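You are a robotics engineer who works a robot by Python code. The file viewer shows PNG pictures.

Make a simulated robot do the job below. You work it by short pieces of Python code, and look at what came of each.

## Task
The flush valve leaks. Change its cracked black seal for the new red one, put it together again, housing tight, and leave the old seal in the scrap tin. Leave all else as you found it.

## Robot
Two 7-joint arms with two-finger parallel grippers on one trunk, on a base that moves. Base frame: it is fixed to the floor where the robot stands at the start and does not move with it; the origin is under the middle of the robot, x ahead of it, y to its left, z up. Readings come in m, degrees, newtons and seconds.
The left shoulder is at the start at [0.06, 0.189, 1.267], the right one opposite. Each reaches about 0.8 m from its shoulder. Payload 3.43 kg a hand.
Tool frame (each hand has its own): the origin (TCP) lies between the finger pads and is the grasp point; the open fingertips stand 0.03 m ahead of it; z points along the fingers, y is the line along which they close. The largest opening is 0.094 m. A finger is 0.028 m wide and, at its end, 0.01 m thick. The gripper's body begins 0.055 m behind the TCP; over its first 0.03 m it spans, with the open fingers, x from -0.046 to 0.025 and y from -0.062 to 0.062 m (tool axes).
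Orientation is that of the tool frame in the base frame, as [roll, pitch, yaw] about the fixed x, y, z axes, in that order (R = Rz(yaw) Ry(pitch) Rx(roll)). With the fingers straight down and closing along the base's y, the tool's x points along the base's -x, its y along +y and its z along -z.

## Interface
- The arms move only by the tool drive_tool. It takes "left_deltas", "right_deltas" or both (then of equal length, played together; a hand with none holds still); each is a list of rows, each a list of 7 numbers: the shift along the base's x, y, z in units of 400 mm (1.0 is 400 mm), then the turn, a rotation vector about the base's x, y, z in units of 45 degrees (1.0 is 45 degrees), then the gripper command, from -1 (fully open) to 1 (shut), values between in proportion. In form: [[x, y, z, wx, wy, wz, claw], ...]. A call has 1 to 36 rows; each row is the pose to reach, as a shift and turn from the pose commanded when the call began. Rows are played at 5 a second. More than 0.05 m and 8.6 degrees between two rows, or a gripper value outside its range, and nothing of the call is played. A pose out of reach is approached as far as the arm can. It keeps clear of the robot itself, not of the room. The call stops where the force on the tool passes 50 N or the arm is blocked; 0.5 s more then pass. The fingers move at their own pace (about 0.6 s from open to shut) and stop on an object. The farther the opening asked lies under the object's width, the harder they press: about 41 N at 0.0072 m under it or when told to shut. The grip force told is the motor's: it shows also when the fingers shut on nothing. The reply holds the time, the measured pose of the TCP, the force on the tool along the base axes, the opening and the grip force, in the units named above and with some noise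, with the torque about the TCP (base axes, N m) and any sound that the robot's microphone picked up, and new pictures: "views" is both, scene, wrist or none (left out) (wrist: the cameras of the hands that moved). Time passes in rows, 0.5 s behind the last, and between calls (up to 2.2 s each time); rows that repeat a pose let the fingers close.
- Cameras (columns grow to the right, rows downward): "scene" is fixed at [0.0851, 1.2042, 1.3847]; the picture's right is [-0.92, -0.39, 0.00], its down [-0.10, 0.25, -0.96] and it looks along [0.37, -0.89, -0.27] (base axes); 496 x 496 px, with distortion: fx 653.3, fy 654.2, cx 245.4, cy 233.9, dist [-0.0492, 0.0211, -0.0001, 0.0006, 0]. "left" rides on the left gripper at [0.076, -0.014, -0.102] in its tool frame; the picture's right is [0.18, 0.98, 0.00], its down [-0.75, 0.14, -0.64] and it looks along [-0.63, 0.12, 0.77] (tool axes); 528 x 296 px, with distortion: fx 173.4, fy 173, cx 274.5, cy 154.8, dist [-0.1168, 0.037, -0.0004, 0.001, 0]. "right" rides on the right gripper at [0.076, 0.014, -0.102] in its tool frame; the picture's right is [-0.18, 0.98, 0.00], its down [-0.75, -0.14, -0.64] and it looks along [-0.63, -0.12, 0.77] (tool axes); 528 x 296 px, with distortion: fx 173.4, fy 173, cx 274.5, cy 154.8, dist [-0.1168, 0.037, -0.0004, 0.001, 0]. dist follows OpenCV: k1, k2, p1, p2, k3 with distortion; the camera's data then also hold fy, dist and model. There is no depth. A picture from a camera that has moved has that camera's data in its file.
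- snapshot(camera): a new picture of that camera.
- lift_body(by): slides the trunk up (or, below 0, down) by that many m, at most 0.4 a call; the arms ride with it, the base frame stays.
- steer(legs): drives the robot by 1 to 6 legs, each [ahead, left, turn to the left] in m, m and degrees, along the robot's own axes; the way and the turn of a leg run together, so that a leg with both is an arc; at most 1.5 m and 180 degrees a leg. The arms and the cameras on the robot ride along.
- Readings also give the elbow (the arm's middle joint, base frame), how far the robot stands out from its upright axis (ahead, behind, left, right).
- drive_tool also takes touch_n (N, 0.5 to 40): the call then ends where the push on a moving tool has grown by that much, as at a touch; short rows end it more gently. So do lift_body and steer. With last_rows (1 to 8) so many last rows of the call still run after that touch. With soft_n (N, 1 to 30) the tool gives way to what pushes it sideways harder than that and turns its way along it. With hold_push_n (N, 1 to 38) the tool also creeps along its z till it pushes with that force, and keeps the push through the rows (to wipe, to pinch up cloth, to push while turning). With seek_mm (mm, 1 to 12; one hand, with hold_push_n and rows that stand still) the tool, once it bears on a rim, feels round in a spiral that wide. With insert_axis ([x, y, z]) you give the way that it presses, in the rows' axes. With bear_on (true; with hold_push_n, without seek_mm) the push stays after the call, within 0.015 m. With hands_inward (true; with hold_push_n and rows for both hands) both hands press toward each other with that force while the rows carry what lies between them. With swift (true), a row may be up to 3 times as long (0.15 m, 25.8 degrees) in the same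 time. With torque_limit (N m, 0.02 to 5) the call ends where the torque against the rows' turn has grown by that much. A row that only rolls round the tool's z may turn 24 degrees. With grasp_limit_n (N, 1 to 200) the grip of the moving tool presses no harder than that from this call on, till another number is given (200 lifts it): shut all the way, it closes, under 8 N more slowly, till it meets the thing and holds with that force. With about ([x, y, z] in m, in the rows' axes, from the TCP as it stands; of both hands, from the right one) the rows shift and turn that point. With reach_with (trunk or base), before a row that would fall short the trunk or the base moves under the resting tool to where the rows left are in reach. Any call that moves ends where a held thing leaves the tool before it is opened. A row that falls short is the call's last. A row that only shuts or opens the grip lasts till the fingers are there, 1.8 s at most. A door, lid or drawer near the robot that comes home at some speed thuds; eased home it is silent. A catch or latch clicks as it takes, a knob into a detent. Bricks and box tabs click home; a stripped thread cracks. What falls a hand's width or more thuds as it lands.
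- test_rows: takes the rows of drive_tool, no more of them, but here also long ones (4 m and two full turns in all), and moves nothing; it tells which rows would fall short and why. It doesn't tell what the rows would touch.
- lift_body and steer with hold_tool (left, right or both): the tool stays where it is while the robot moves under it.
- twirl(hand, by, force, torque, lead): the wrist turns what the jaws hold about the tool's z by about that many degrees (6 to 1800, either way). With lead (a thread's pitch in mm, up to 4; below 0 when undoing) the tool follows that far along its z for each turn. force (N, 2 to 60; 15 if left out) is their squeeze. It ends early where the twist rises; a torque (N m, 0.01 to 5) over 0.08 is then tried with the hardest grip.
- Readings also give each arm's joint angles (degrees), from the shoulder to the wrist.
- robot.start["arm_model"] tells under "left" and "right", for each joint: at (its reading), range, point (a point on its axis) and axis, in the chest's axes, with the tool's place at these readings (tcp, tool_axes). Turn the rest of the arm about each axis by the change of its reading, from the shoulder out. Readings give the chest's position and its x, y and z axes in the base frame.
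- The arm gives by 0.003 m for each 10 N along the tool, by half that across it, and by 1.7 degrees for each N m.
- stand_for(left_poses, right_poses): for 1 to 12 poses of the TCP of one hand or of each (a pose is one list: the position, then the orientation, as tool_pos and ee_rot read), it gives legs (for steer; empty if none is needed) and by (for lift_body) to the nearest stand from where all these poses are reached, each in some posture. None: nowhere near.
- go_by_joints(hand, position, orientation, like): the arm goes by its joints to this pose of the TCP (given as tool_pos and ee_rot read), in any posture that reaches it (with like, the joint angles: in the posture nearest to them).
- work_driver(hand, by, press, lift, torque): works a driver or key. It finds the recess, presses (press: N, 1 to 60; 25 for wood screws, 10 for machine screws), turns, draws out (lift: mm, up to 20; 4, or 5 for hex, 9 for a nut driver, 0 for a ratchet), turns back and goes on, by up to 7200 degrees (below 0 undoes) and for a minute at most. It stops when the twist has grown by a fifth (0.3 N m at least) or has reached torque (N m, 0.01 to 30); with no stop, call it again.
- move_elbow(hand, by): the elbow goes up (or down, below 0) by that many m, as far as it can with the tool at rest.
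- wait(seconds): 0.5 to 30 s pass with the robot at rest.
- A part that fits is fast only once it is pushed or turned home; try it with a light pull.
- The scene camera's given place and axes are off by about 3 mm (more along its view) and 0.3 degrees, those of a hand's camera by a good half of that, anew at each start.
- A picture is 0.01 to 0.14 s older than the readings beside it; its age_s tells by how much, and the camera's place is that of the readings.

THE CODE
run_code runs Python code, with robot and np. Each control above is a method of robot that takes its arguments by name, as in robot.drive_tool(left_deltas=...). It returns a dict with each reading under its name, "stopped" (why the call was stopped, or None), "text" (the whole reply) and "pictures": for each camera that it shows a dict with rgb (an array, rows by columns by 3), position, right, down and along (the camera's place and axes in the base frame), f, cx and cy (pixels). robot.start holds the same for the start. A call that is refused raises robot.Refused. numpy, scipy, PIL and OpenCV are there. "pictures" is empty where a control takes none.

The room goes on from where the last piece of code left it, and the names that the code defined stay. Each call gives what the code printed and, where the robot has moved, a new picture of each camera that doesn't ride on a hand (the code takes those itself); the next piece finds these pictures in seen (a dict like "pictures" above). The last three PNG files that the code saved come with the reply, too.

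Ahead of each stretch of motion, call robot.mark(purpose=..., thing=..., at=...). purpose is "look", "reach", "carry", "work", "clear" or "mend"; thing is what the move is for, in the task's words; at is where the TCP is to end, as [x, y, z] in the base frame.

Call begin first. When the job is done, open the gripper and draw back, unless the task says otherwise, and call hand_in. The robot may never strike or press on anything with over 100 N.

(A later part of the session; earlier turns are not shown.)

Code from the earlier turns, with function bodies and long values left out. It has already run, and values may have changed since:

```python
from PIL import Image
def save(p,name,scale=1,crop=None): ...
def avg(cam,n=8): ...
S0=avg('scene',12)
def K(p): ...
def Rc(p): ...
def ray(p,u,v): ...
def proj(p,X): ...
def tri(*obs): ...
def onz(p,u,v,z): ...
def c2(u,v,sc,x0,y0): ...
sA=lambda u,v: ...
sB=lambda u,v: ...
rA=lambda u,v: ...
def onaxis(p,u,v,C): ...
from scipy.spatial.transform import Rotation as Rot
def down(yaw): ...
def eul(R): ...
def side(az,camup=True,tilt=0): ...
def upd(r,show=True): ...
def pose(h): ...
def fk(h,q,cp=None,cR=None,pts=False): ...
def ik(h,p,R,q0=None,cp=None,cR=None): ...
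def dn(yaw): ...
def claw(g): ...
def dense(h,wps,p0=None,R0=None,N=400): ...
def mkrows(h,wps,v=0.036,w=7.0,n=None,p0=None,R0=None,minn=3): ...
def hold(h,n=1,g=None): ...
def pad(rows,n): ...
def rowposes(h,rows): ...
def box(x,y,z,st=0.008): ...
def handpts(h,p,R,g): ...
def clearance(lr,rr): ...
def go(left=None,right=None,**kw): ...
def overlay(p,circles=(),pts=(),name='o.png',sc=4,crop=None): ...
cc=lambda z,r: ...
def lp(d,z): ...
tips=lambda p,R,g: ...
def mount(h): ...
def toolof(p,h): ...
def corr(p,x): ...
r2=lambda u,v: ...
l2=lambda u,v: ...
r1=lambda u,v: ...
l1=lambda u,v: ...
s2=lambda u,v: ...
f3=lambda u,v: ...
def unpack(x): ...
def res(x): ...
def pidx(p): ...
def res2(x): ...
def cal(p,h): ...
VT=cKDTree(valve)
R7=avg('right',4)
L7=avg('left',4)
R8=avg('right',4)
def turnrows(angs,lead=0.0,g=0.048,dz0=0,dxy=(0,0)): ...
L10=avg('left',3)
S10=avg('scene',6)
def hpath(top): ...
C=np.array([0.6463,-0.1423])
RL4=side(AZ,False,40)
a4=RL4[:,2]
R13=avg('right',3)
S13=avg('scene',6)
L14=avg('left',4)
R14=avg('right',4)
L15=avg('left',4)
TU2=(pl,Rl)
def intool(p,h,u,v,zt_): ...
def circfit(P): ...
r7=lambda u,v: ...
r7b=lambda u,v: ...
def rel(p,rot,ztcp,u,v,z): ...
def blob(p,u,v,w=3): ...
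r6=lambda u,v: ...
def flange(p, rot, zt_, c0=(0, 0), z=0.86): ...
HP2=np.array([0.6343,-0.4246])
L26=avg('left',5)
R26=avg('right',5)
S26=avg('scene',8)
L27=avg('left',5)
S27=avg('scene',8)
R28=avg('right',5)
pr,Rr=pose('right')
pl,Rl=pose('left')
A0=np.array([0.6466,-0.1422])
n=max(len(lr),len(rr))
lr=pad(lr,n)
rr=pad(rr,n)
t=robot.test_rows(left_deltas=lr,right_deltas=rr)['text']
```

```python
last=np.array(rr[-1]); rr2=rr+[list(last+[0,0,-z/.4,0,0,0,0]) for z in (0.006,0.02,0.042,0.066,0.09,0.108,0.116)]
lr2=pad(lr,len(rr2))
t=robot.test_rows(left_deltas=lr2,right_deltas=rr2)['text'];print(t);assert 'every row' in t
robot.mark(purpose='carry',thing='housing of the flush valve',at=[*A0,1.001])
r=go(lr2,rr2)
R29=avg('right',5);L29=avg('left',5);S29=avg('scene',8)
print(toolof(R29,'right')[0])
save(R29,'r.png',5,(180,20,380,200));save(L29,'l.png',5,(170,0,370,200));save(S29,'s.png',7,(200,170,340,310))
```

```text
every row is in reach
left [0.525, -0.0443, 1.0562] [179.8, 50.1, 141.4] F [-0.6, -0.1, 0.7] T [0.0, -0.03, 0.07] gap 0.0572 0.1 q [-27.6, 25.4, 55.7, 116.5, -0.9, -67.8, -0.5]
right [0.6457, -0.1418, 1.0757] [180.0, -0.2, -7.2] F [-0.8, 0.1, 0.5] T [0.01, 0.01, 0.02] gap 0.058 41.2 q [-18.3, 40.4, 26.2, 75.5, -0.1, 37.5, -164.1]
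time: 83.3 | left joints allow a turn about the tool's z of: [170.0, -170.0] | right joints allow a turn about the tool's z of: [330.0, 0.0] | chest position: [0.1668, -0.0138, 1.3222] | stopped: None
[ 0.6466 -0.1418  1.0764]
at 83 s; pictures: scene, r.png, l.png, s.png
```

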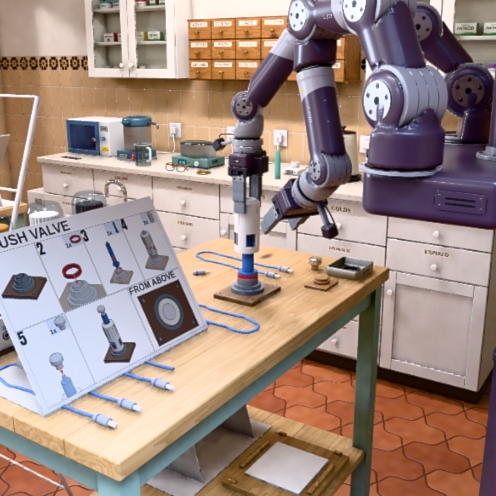

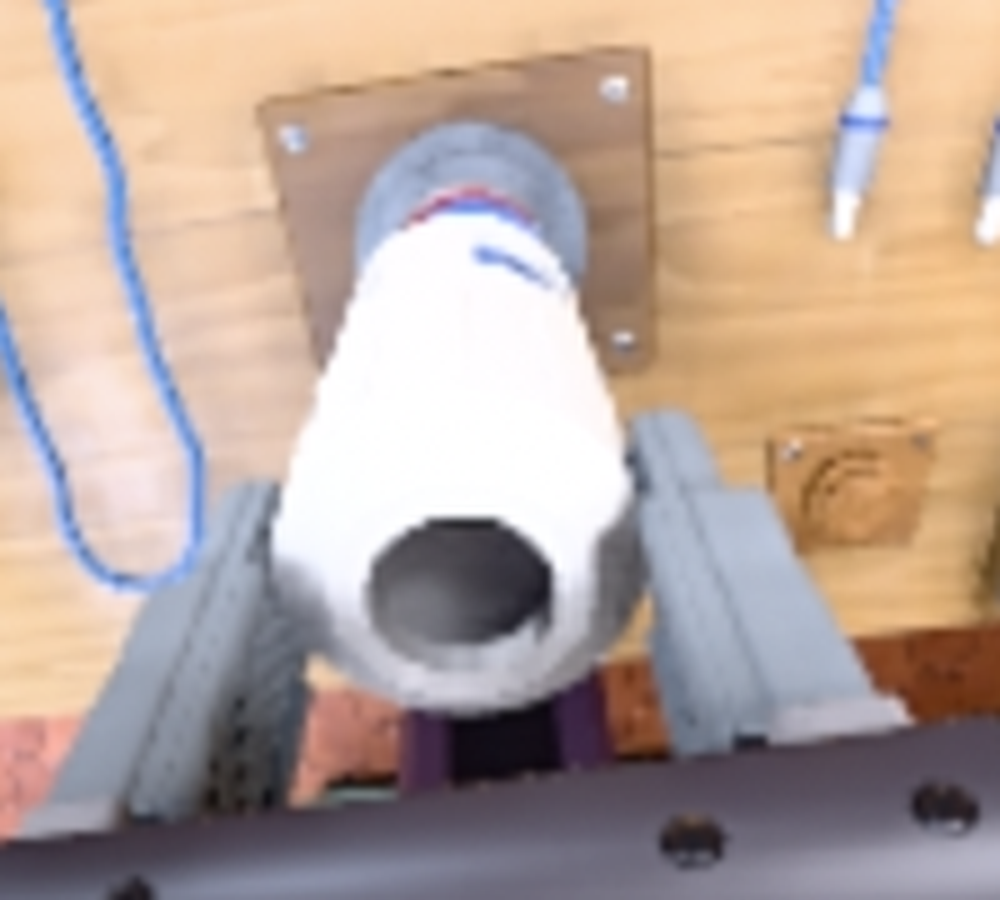

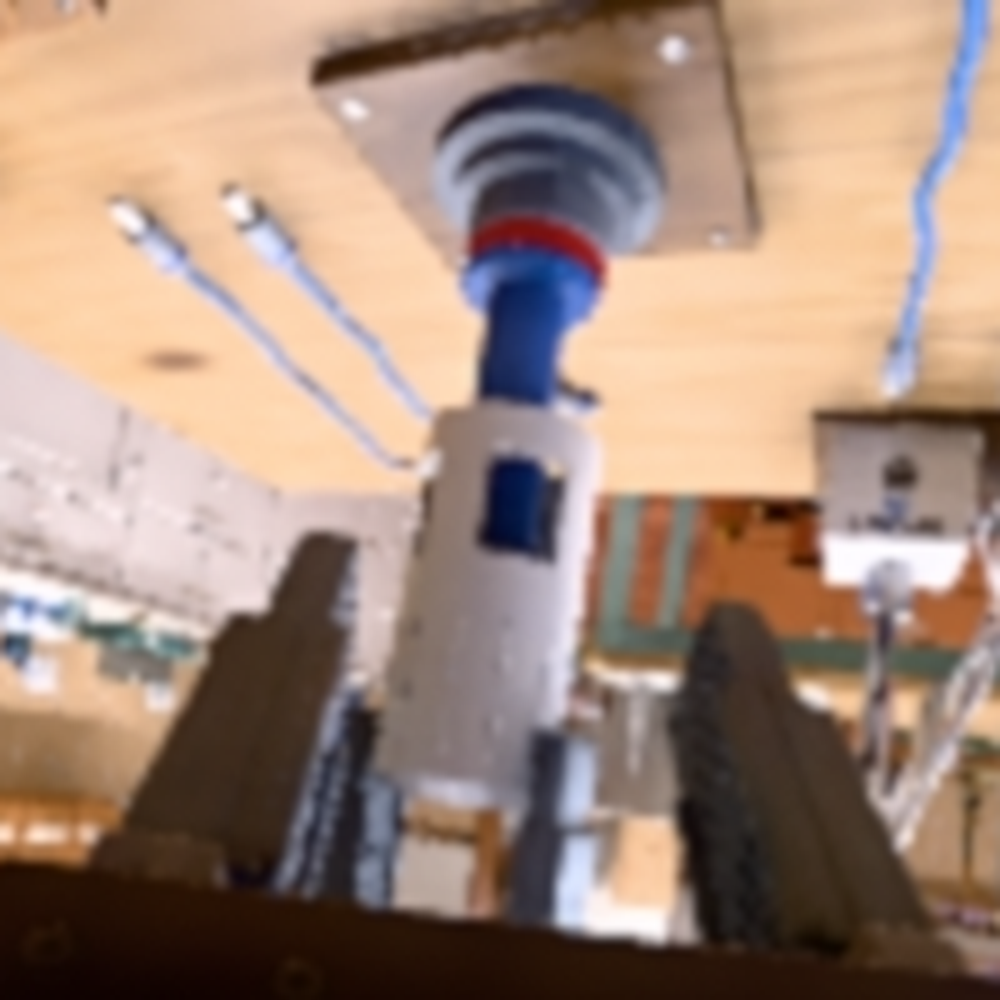

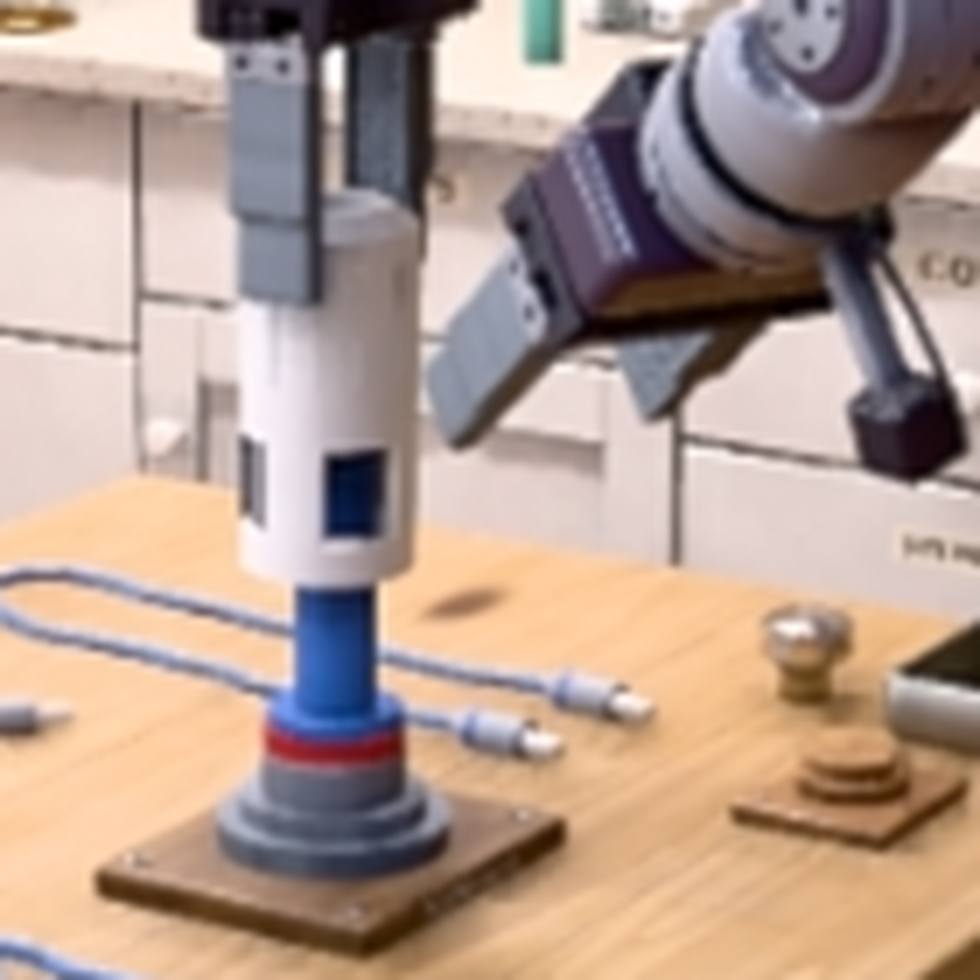

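```python
r5=lambda u,v:c2(u,v,5,180,20)
def platec(p,rot,z,a,b): return (rel(p,rot,z,*blob(p,*a,w=2),0.8526)+rel(p,rot,z,*blob(p,*b,w=2),0.8526))/2
print('R8',platec(R8,[179.9,.3,30],.9969,r5(227,352),r5(710,270)))
print('R7',platec(R7,[179.8,.2,30],1.0005,r5(231,348),r5(707,270)))
print('R29',platec(R29,[180,-.2,-7.2],1.076,r5(291,137),r5(624,341)),eul(toolof(R29,'right')[1]),eul(toolof(R28,'right')[1]))
def edges(p,row,u0,u1,chan):
    f=chan(p['rgb'].astype(float))[row-1:row+2].mean(0); out=[]
    for u in (u0,u1):
        g=np.abs(np.gradient(f))[u-3:u+4]; g=np.clip(g-.4*g.max(),0,None); out.append(u-3+(g*np.arange(7)).sum()/g.sum())
    return np.array(out)
bl=lambda I:I[...,2]-I[...,0]
for nm,p,row,u0,u1 in [('hous bot',S29,248,234,259),('tube',S29,257,242,253),('tube0',S13,248,242,253),('tube0',S13,257,242,253),('tight',S0,248,235,260)]:
    e=edges(p,row,u0,u1,bl);print(nm,e,e.mean())
Image.fromarray(np.hstack([S10['rgb'][190:300,220:280],S29['rgb'][190:300,220:280],S0['rgb'][190:300,220:280]])).resize((1440,880),Image.BICUBIC).save('s.png')
overlay(cal(L29,'left'),[cc(.945,.028),cc(.893,.024),cc(.86,.04),cc(1.062,.03)],name='l.png',sc=6,crop=(220,0,330,170))
```

```text
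R8 [0.0004 0.0004]
R7 [0.0006 0.0002]
R29 [ 0.002  -0.0011] [np.float64(-179.9975613165562), np.float64(-0.24886920888415345), np.float64(-7.204341150028341)] [np.float64(179.8398572750871), np.float64(0.3985063925010541), np.float64(-44.18644328124658)]
hous bot [233.8353 257.9096] 245.872472137069
tube [241.8307 253.0109] 247.4207815876333
tube0 [241.6833 252.4675] 247.07540837838832
tube0 [241.7351 252.4403] 247.0877448975138
tight [233.9853 259.7758] 246.88058247020825
at 83 s; pictures: s.png, l.png
```

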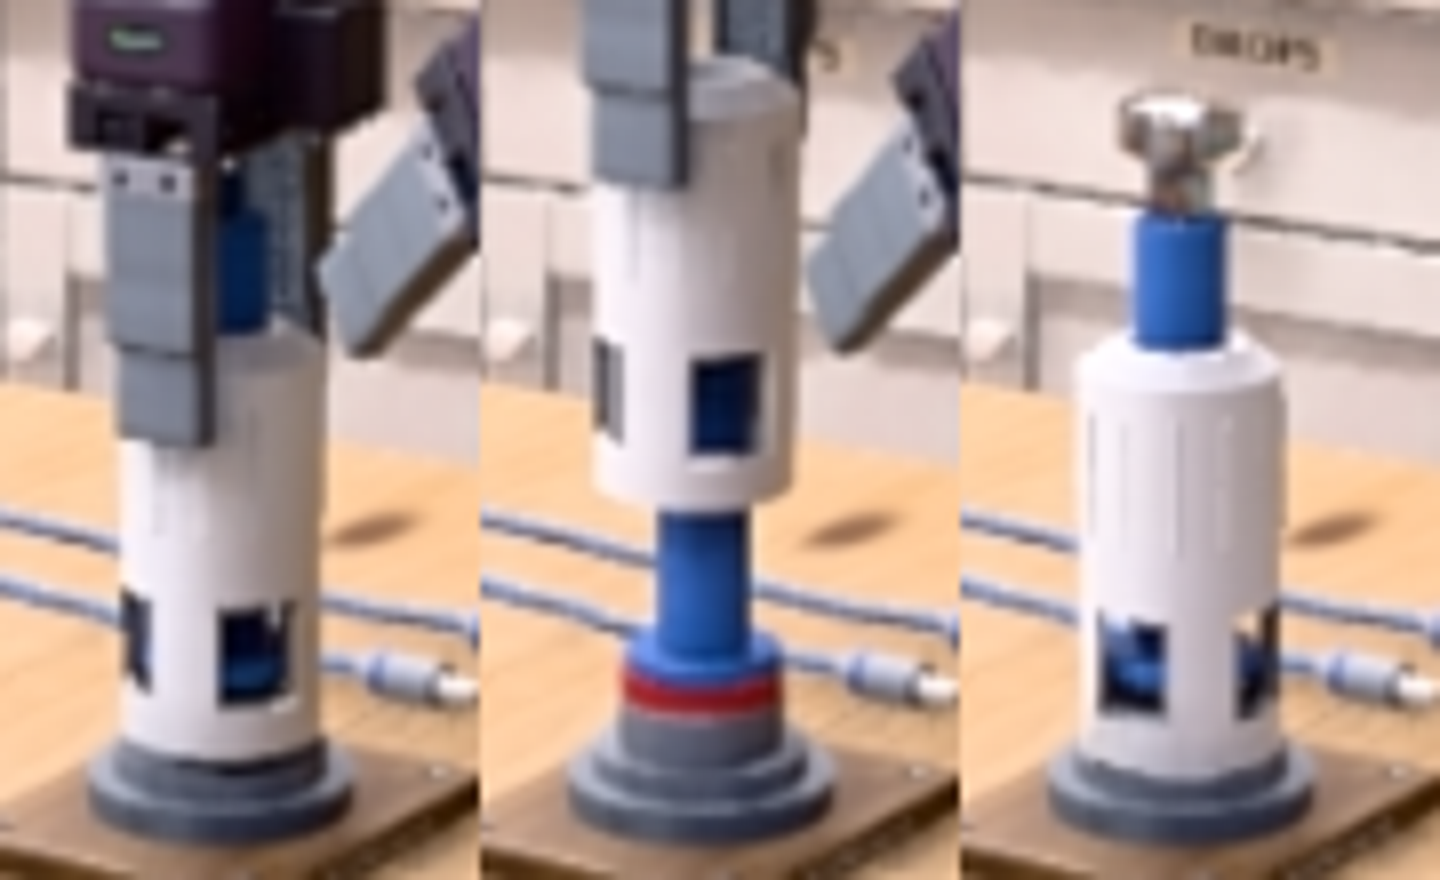

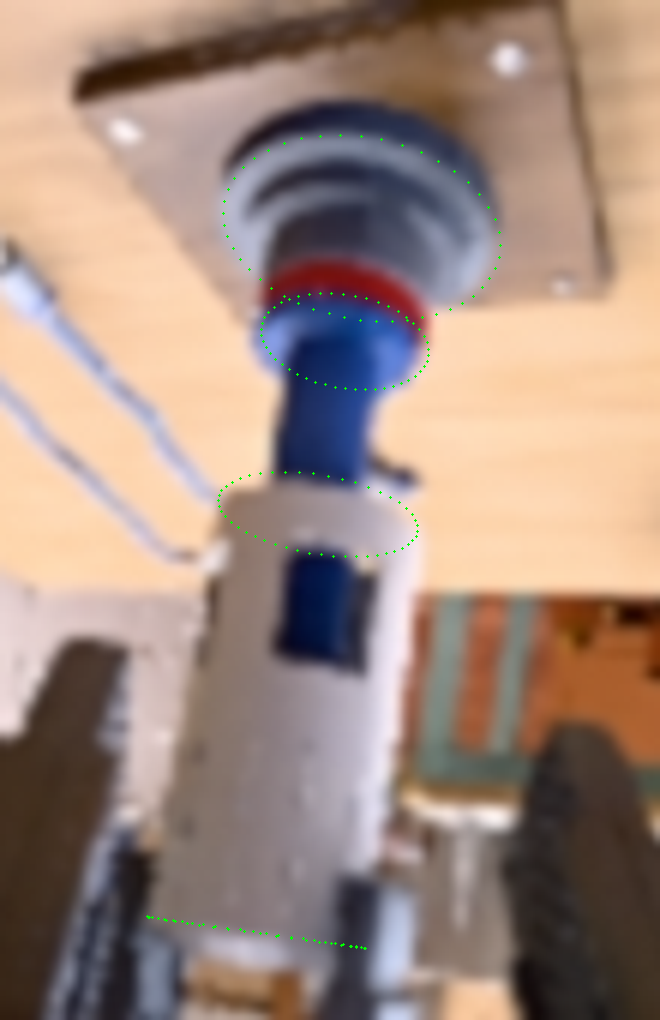

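```python
pr,Rr=pose('right')
w=np.degrees(Rot.from_matrix(Rot.from_euler('xyz',[179.8,0.25,-7.2],degrees=True).as_matrix()@Rr.T).as_rotvec());print(w)
zs=(0.005,0.011,0.017,0.023,0.029,0.035,0.04,0.045,0.05,0.055,0.06,0.065,0.07,0.074,0.078,0.081)
rows=[[0.0002*k/.4,-0.0008*k/.4,-z/.4,*(w*k/45),claw(0.048)] for z,k in zip(zs,[min(1,(i+1)/3) for i in range(len(zs))])]
r=go(None,rows,touch_n=5)
R30=avg('right',5);L30=avg('left',5);S30=avg('scene',8)
Image.fromarray(np.hstack([S10['rgb'][190:300,220:280],S30['rgb'][190:300,220:280],S0['rgb'][190:300,220:280]])).resize((1440,880),Image.BICUBIC).save('s.png')
Image.fromarray(np.hstack([L10['rgb'][0:170,230:330],L30['rgb'][0:170,230:330]])).resize((1200,1020),Image.BICUBIC).save('l.png')
```

```text
[-0.142   0.4715  0.0001]
left [0.5246, -0.0444, 1.0564] [179.8, 50.1, 141.4] F [-1.0, 0.2, -0.3] T [-0.01, 0.0, 0.01] gap 0.0572 0.1 q [-27.6, 25.4, 55.7, 116.4, -1.0, -67.7, -0.5]
right [0.6464, -0.143, 0.9989] [179.8, 0.6, -7.1] F [-4.2, 0.4, 1.0] T [0.04, -0.07, 0.02] gap 0.058 40.7 q [-18.1, 51.9, 27.4, 68.7, -0.1, 32.6, -164.3]
time: 87.4 | right joints allow a turn about the tool's z of: [330.0, 0.0] | chest position: [0.1667, -0.0144, 1.3223] | stopped in row 16 (right hand): the force on the tool changed by as much as was asked; the commanded pose now lies on the row's line, as far along as the tool got | stopped: stopped in row 16 (right hand): the force on the tool changed by as much as was asked; the commanded pose now lies on the row's line, as far along as the tool got
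at 87 s; pictures: scene, s.png, l.png
```

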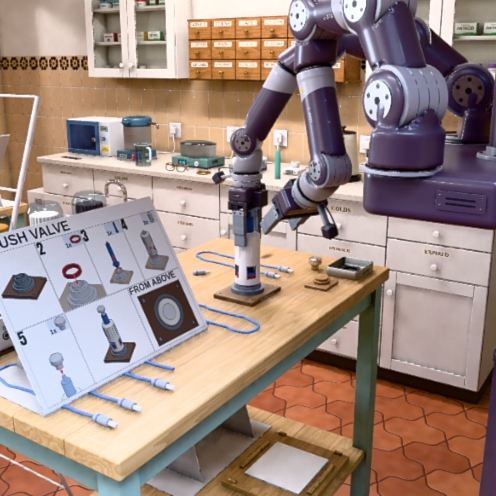

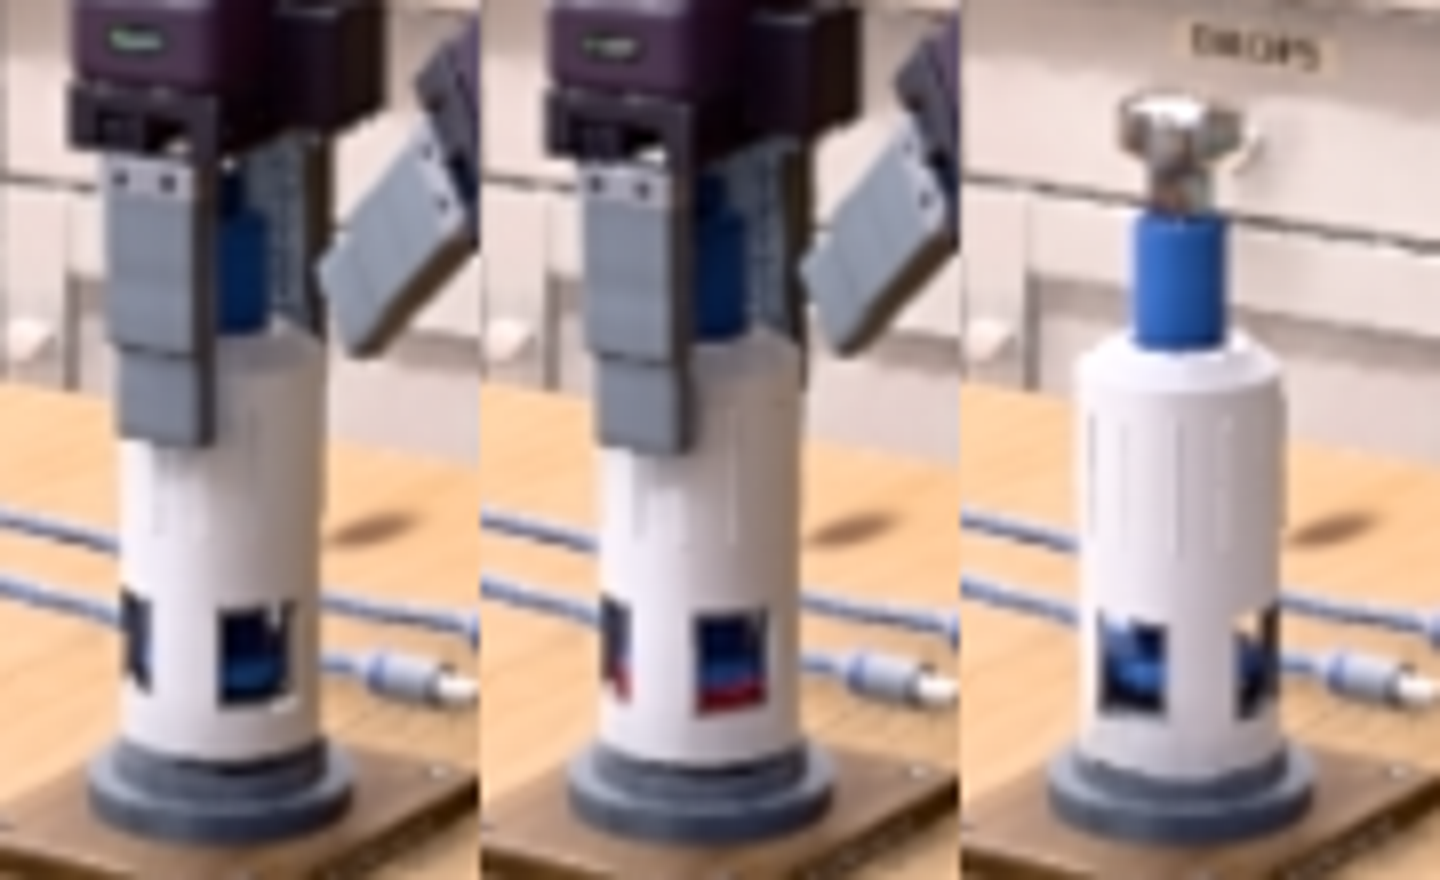

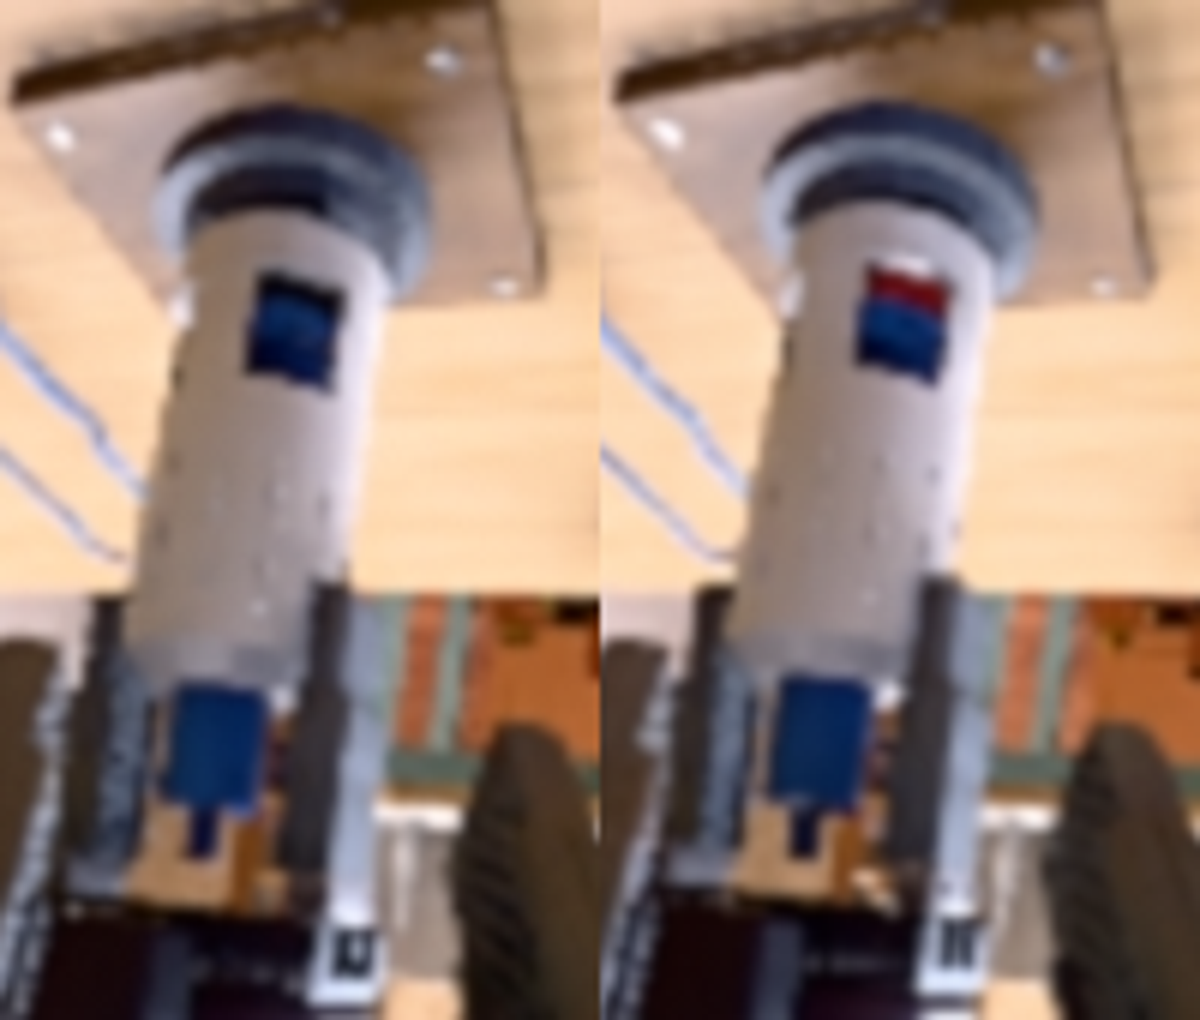

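```python
robot.mark(purpose='work',thing='housing of the flush valve',at=[*A0,0.9966])
angs=[-4,-12,-24,-40,-58,-76,-94,-112,-130,-148,-166,-184,-200,-214,-226,-236,-246,-256,-266,-276,-286,-296,-306,-314,-322,-328,-332]
rows=[[-0.0008*min(1,(i+1)/2)/.4,0,0,0,0,a/45,claw(0.048)] for i,a in enumerate(angs)]
print(robot.test_rows(right_deltas=rows)['text'])
r=go(None,rows,hold_push_n=6,torque_limit=0.5)
L31=avg('left',5);S31=avg('scene',8)
Image.fromarray(np.hstack([S30['rgb'][190:300,220:280],S31['rgb'][190:300,220:280],S0['rgb'][190:300,220:280]])).resize((1440,880),Image.BICUBIC).save('s.png')
Image.fromarray(np.hstack([L7['rgb'][0:170,230:330],L31['rgb'][0:170,230:330]])).resize((1200,1020),Image.BICUBIC).save('l.png')
```

```text
every row is in reach
left [0.5252, -0.0441, 1.0563] [179.8, 50.2, 141.6] F [0.1, 0.2, 0.4] T [-0.01, 0.01, -0.02] gap 0.0572 0.1 q [-27.7, 25.4, 55.7, 116.5, -0.9, -67.7, -0.5]
right [0.6479, -0.1432, 0.9946] [180.0, 0.5, -105.5] F [-0.1, 0.3, -0.9] T [-0.07, 0.11, -0.23] gap 0.058 41.1 q [-17.8, 51.7, 28.0, 69.1, 0.8, 30.9, -67.0]
time: 89.7 | right joints allow a turn about the tool's z of: [230.0, -100.0] | chest position: [0.1666, -0.014, 1.3224] | stopped in row 9 (right hand): the torque grew by the amount asked; the commanded pose is now the measured one | stopped: stopped in row 9 (right hand): the torque grew by the amount asked; the commanded pose is now the measured one
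at 90 s; pictures: scene, s.png, l.png
```

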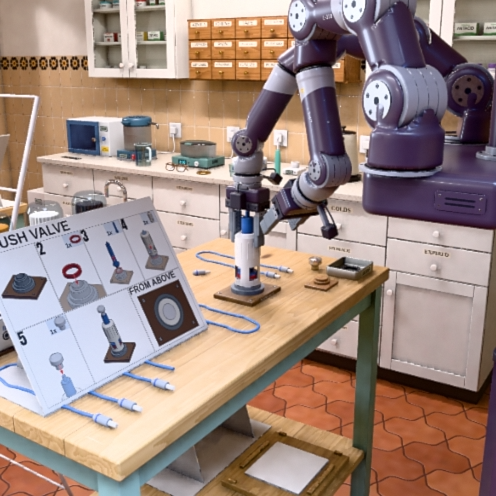

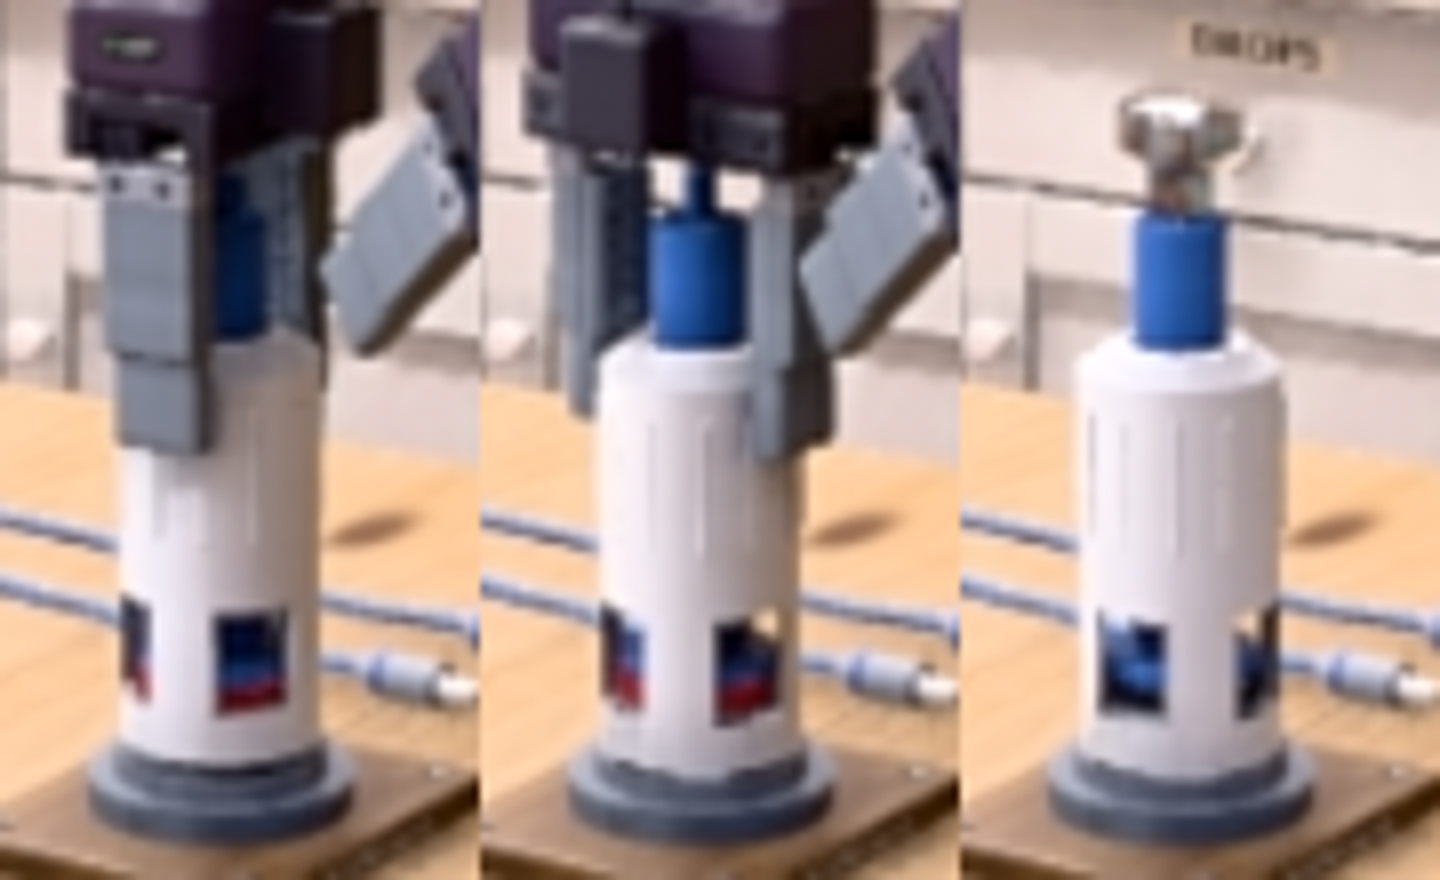

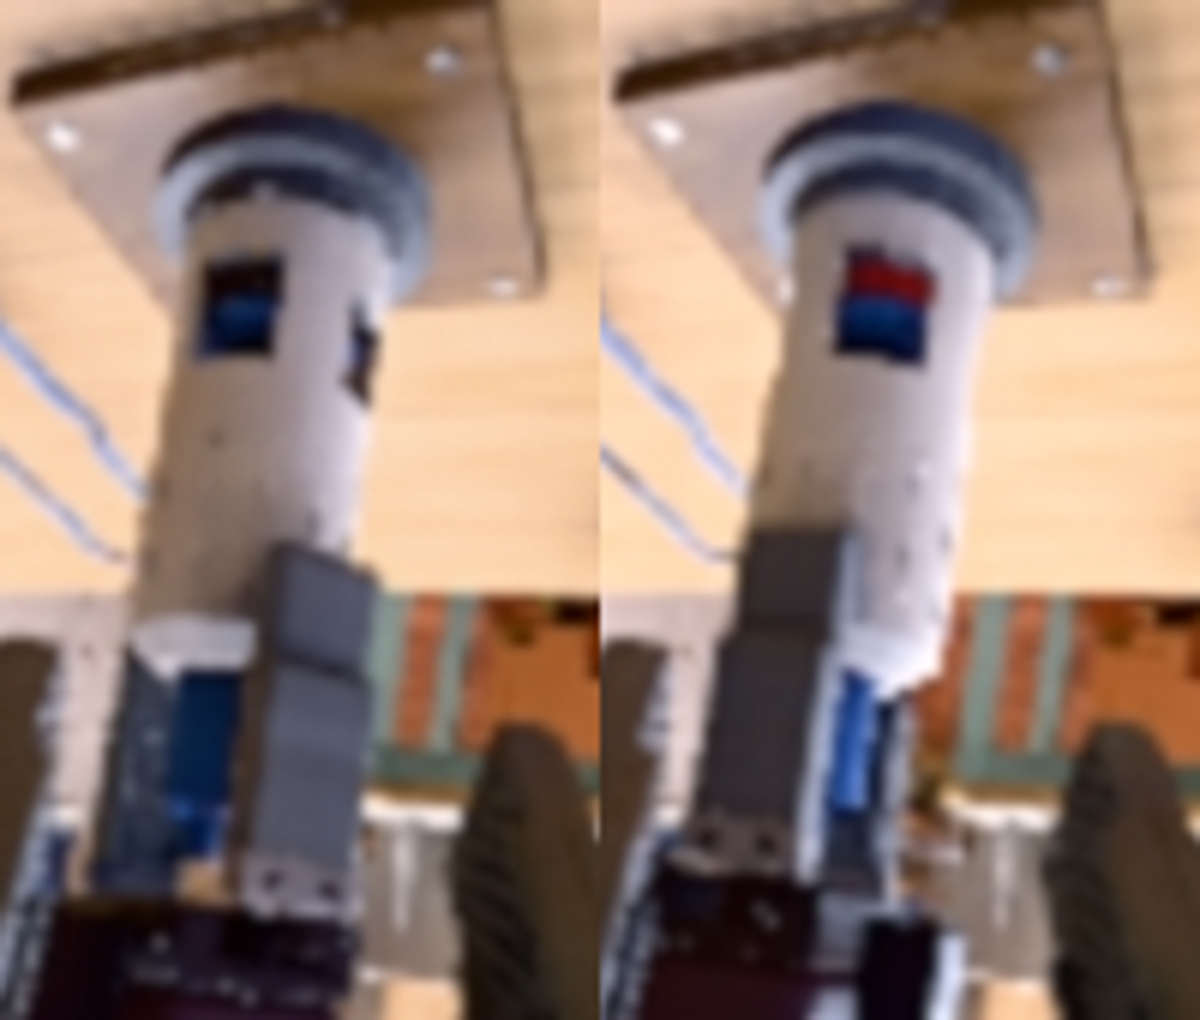

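```python
rows=[[0,0,0,0,0,-a/45,claw(0.048)] for a in np.arange(1.5,30.1,1.5)]
r=go(None,rows,torque_limit=1.1)
L32=avg('left',5);S32=avg('scene',8)
Image.fromarray(np.hstack([L31['rgb'][0:170,230:330],L32['rgb'][0:170,230:330]])).resize((1200,1020),Image.BICUBIC).save('l.png')
```

```text
left [0.5249, -0.0447, 1.0563] [180.0, 50.2, 141.5] F [-0.9, 0.1, -0.4] T [0.01, 0.0, 0.03] gap 0.0572 0.0 q [-27.7, 25.4, 55.7, 116.5, -0.9, -67.7, -0.5]
right [0.6475, -0.1437, 0.9943] [179.9, 0.2, -126.3] F [-0.5, -1.6, -0.5] T [-0.07, -0.01, 0.32] gap 0.0574 39.1 q [-18.0, 51.8, 28.0, 69.1, 0.3, 30.9, -45.6]
time: 93.6 | right joints allow a turn about the tool's z of: [210.0, -120.0] | chest position: [0.1686, -0.0146, 1.3214] | stopped in row 16 (right hand): the torque grew by the amount asked; the commanded pose is now the measured one | stopped: stopped in row 16 (right hand): the torque grew by the amount asked; the commanded pose is now the measured one
at 94 s; pictures: scene, l.png
```

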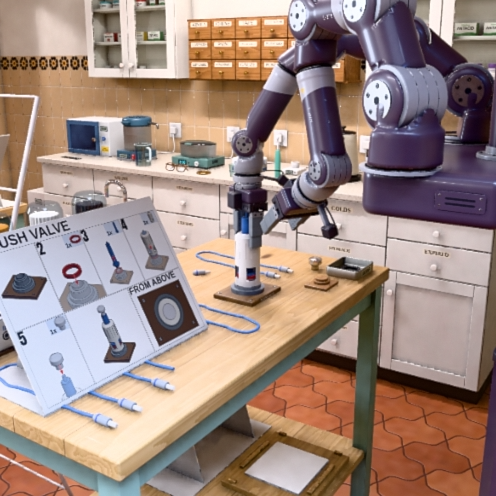

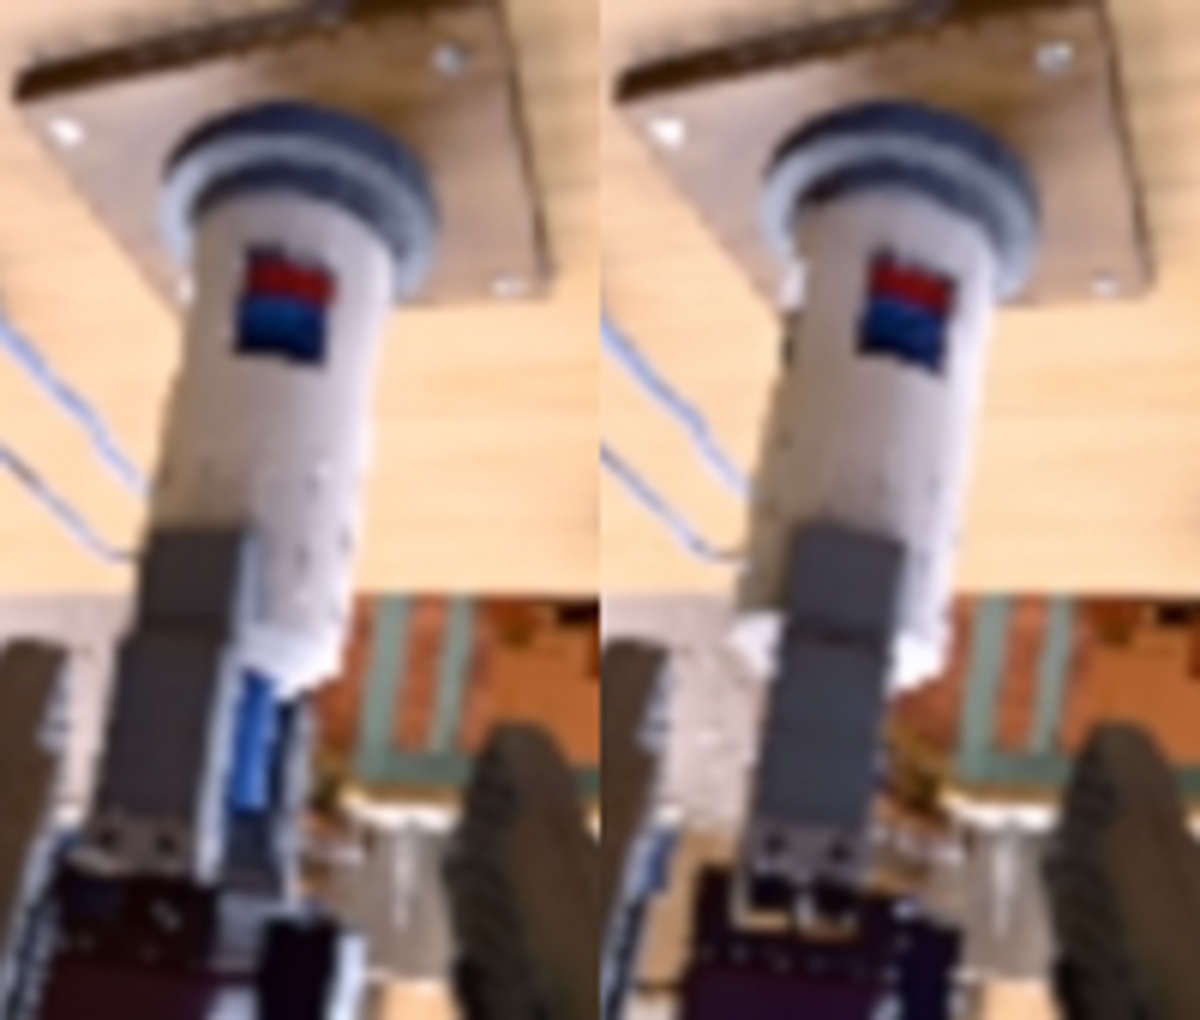

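```python
def winang(p):
    I=p['rgb'].astype(float); sub=I[35:68,262:295]; m=np.clip(110-sub[...,1],0,None); yy,xx=np.mgrid[35:68,262:295]; m=m*(yy>41)
    u,v=(m*xx).sum()/m.sum(),(m*yy).sum()/m.sum(); o,d=ray(cal(L31,'left'),u,v)
    oc=o[:2]-C; a=d[:2]@d[:2]; b=oc@d[:2]; t=(-b-np.sqrt(b*b-a*(oc@oc-.028**2)))/a; X=o+t*d
    return round(u,2),round(v,2),round(np.degrees(np.arctan2(X[1]-C[1],X[0]-C[0])),1),round(X[2],4)
print(winang(L30),winang(L31),winang(L32))
rows=[[0,0,0,0,0,-a/45,claw(0.04)] for a in np.arange(1.2,10,1.2)]
r=go(None,rows,torque_limit=0.95)
L33=avg('left',5);print(winang(L33))
Image.fromarray(np.hstack([L32['rgb'][0:170,230:330],L33['rgb'][0:170,230:330]])).resize((1200,1020),Image.BICUBIC).save('l.png')
```

```text
(np.float64(279.53), np.float64(53.5), np.float64(137.5), np.float64(0.903)) (np.float64(276.43), np.float64(50.93), np.float64(148.5), np.float64(0.8998)) (np.float64(279.97), np.float64(51.53), np.float64(137.1), np.float64(0.8996))
left [0.525, -0.0447, 1.0563] [180.0, 50.2, 141.5] F [0.1, -0.5, 0.2] T [-0.01, 0.01, -0.03] gap 0.0572 0.0 q [-27.7, 25.4, 55.7, 116.5, -0.9, -67.7, -0.5]
right [0.6473, -0.1439, 0.9943] [180.0, 0.3, -127.7] F [-0.1, -1.5, -0.3] T [-0.02, -0.01, 0.3] gap 0.0574 39.7 q [-17.9, 51.7, 28.0, 69.2, 0.3, 30.8, -44.3]
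time: 94.6 | right joints allow a turn about the tool's z of: [210.0, -120.0] | chest position: [0.1687, -0.0146, 1.3213] | stopped in row 4 (right hand): the torque grew by the amount asked; the commanded pose is now the measured one | stopped: stopped in row 4 (right hand): the torque grew by the amount asked; the commanded pose is now the measured one
(np.float64(279.99), np.float64(51.5), np.float64(137.1), np.float64(0.8996))
at 95 s; pictures: scene, l.png
```

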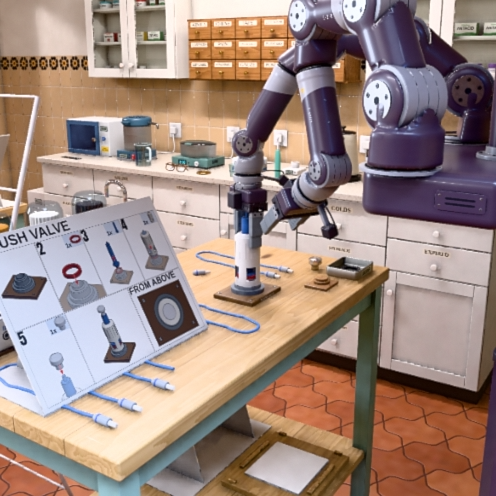

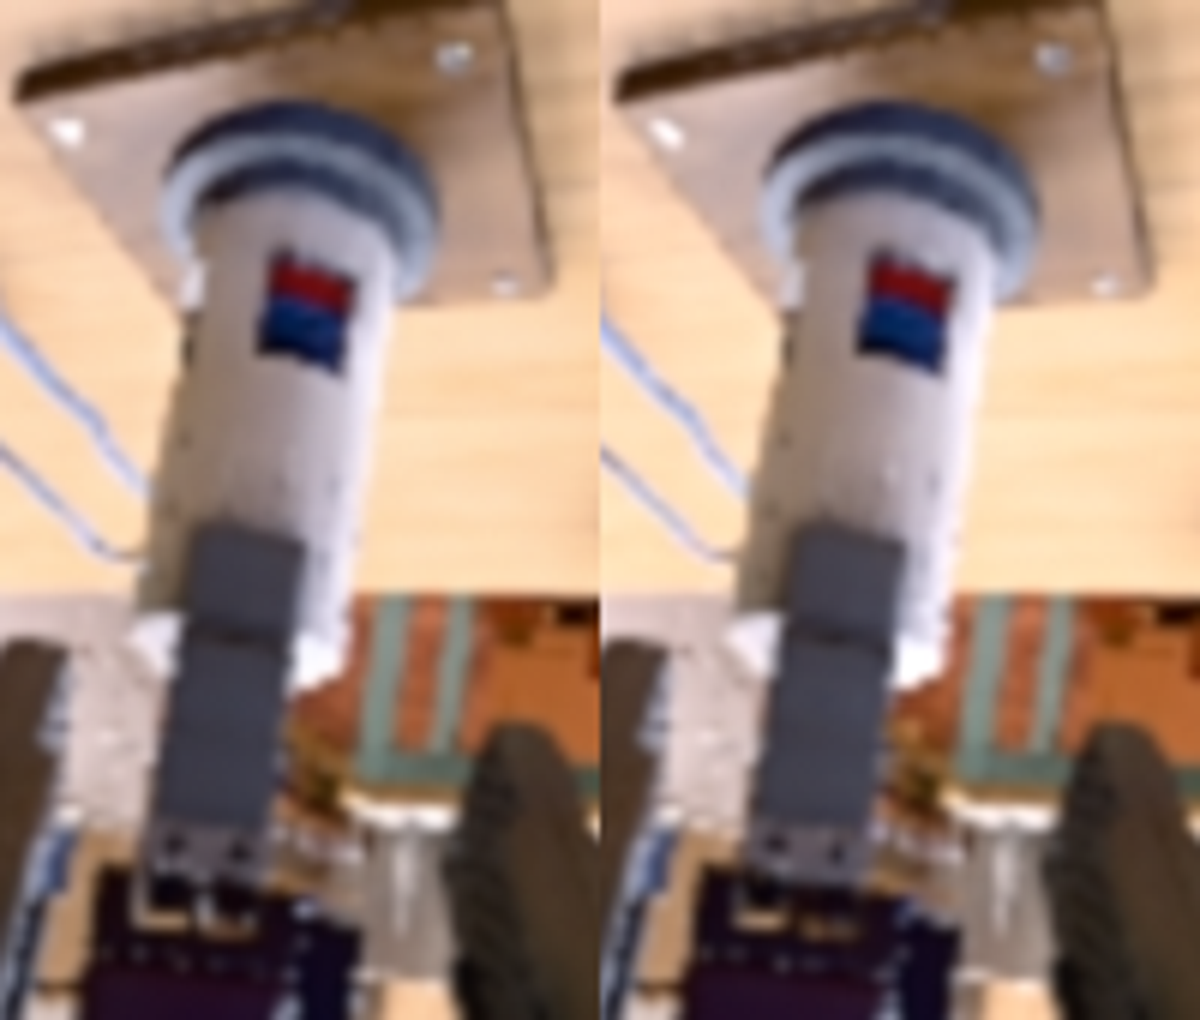

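```python
robot.mark(purpose='clear',thing='housing of the flush valve',at=[0.647,-0.144,1.045])
r=go(None,hold('right',3,0.076))
L34=avg('left',5);print(winang(L34))
pr,Rr=pose('right'); KP2=np.array([0.555,-0.3845])
rr=mkrows('right',[((*pr[:2],1.035),None,0.076),((0.622,-0.195,1.062),dn(-133),0.07),((0.565,-0.355,0.975),dn(-152),0.056),((*KP2,0.915),dn(-155),0.054)],v=0.032)
print([round(VT.query(handpts('right',*a))[0].min(),3) for a in rowposes('right',rr)],np.array(clearance(hold('left',len(rr)),rr)))
t=robot.test_rows(right_deltas=rr)['text'];print(t);assert 'every row' in t
robot.mark(purpose='reach',thing='knob of the flush valve',at=[*KP2,0.88])
r=go(None,rr)
R35=avg('right',5);L35=avg('left',5);print(winang(L35))
overlay(cal(R35,'right'),[((*KP2,0.863),0.0175),((*KP2,0.837),0.009)],name='r.png',sc=6,crop=(200,40,350,190))
save(L35,'l.png',5,(170,0,370,200))
```

```text
left [0.5249, -0.0444, 1.0563] [180.0, 50.2, 141.5] F [0.0, -0.2, 0.3] T [0.02, 0.03, 0.02] gap 0.0572 0.0 q [-27.7, 25.4, 55.7, 116.5, -0.9, -67.7, -0.5]
right [0.6474, -0.1443, 0.9944] [179.9, 0.2, -126.7] F [0.5, -0.4, 0.2] T [0.04, -0.05, 0.0] gap 0.0764 0.0 q [-17.8, 51.7, 28.0, 69.2, 0.4, 30.9, -45.4]
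time: 95.6 | right joints allow a turn about the tool's z of: [210.0, -120.0] | chest position: [0.1687, -0.0143, 1.3213] | stopped: None
(np.float64(279.74), np.float64(51.47), np.float64(137.8), np.float64(0.8996))
[np.float64(0.005), np.float64(0.016), np.float64(0.018), np.float64(0.022), np.float64(0.042), np.float64(0.066), np.float64(0.08), np.float64(0.095), np.float64(0.107), np.float64(0.124), np.float64(0.134), np.float64(0.142), np.float64(0.149), np.float64(0.152)] [0.064 0.071 0.08  0.087 0.099 0.115 0.125 0.138 0.156 0.175 0.194 0.208
 0.219 0.223]
every row is in reach
left [0.5245, -0.0457, 1.0559] [179.9, 50.2, 141.5] F [1.4, 0.3, -0.3] T [-0.03, 0.02, 0.0] gap 0.0572 0.0 q [-27.7, 25.4, 55.7, 116.5, -0.9, -67.7, -0.5]
right [0.5543, -0.3841, 0.9153] [-179.8, 0.0, -155.0] F [0.3, 0.2, -0.3] T [0.01, 0.0, -0.02] gap 0.0542 0.1 q [16.1, 56.2, 35.8, 71.6, -0.6, 16.3, -50.1]
time: 99.0 | right joints allow a turn about the tool's z of: [220.0, -120.0] | chest position: [0.167, -0.0143, 1.3221] | stopped: None
(np.float64(280.16), np.float64(51.5), np.float64(136.5), np.float64(0.8995))
at 99 s; pictures: scene, r.png, l.png
```

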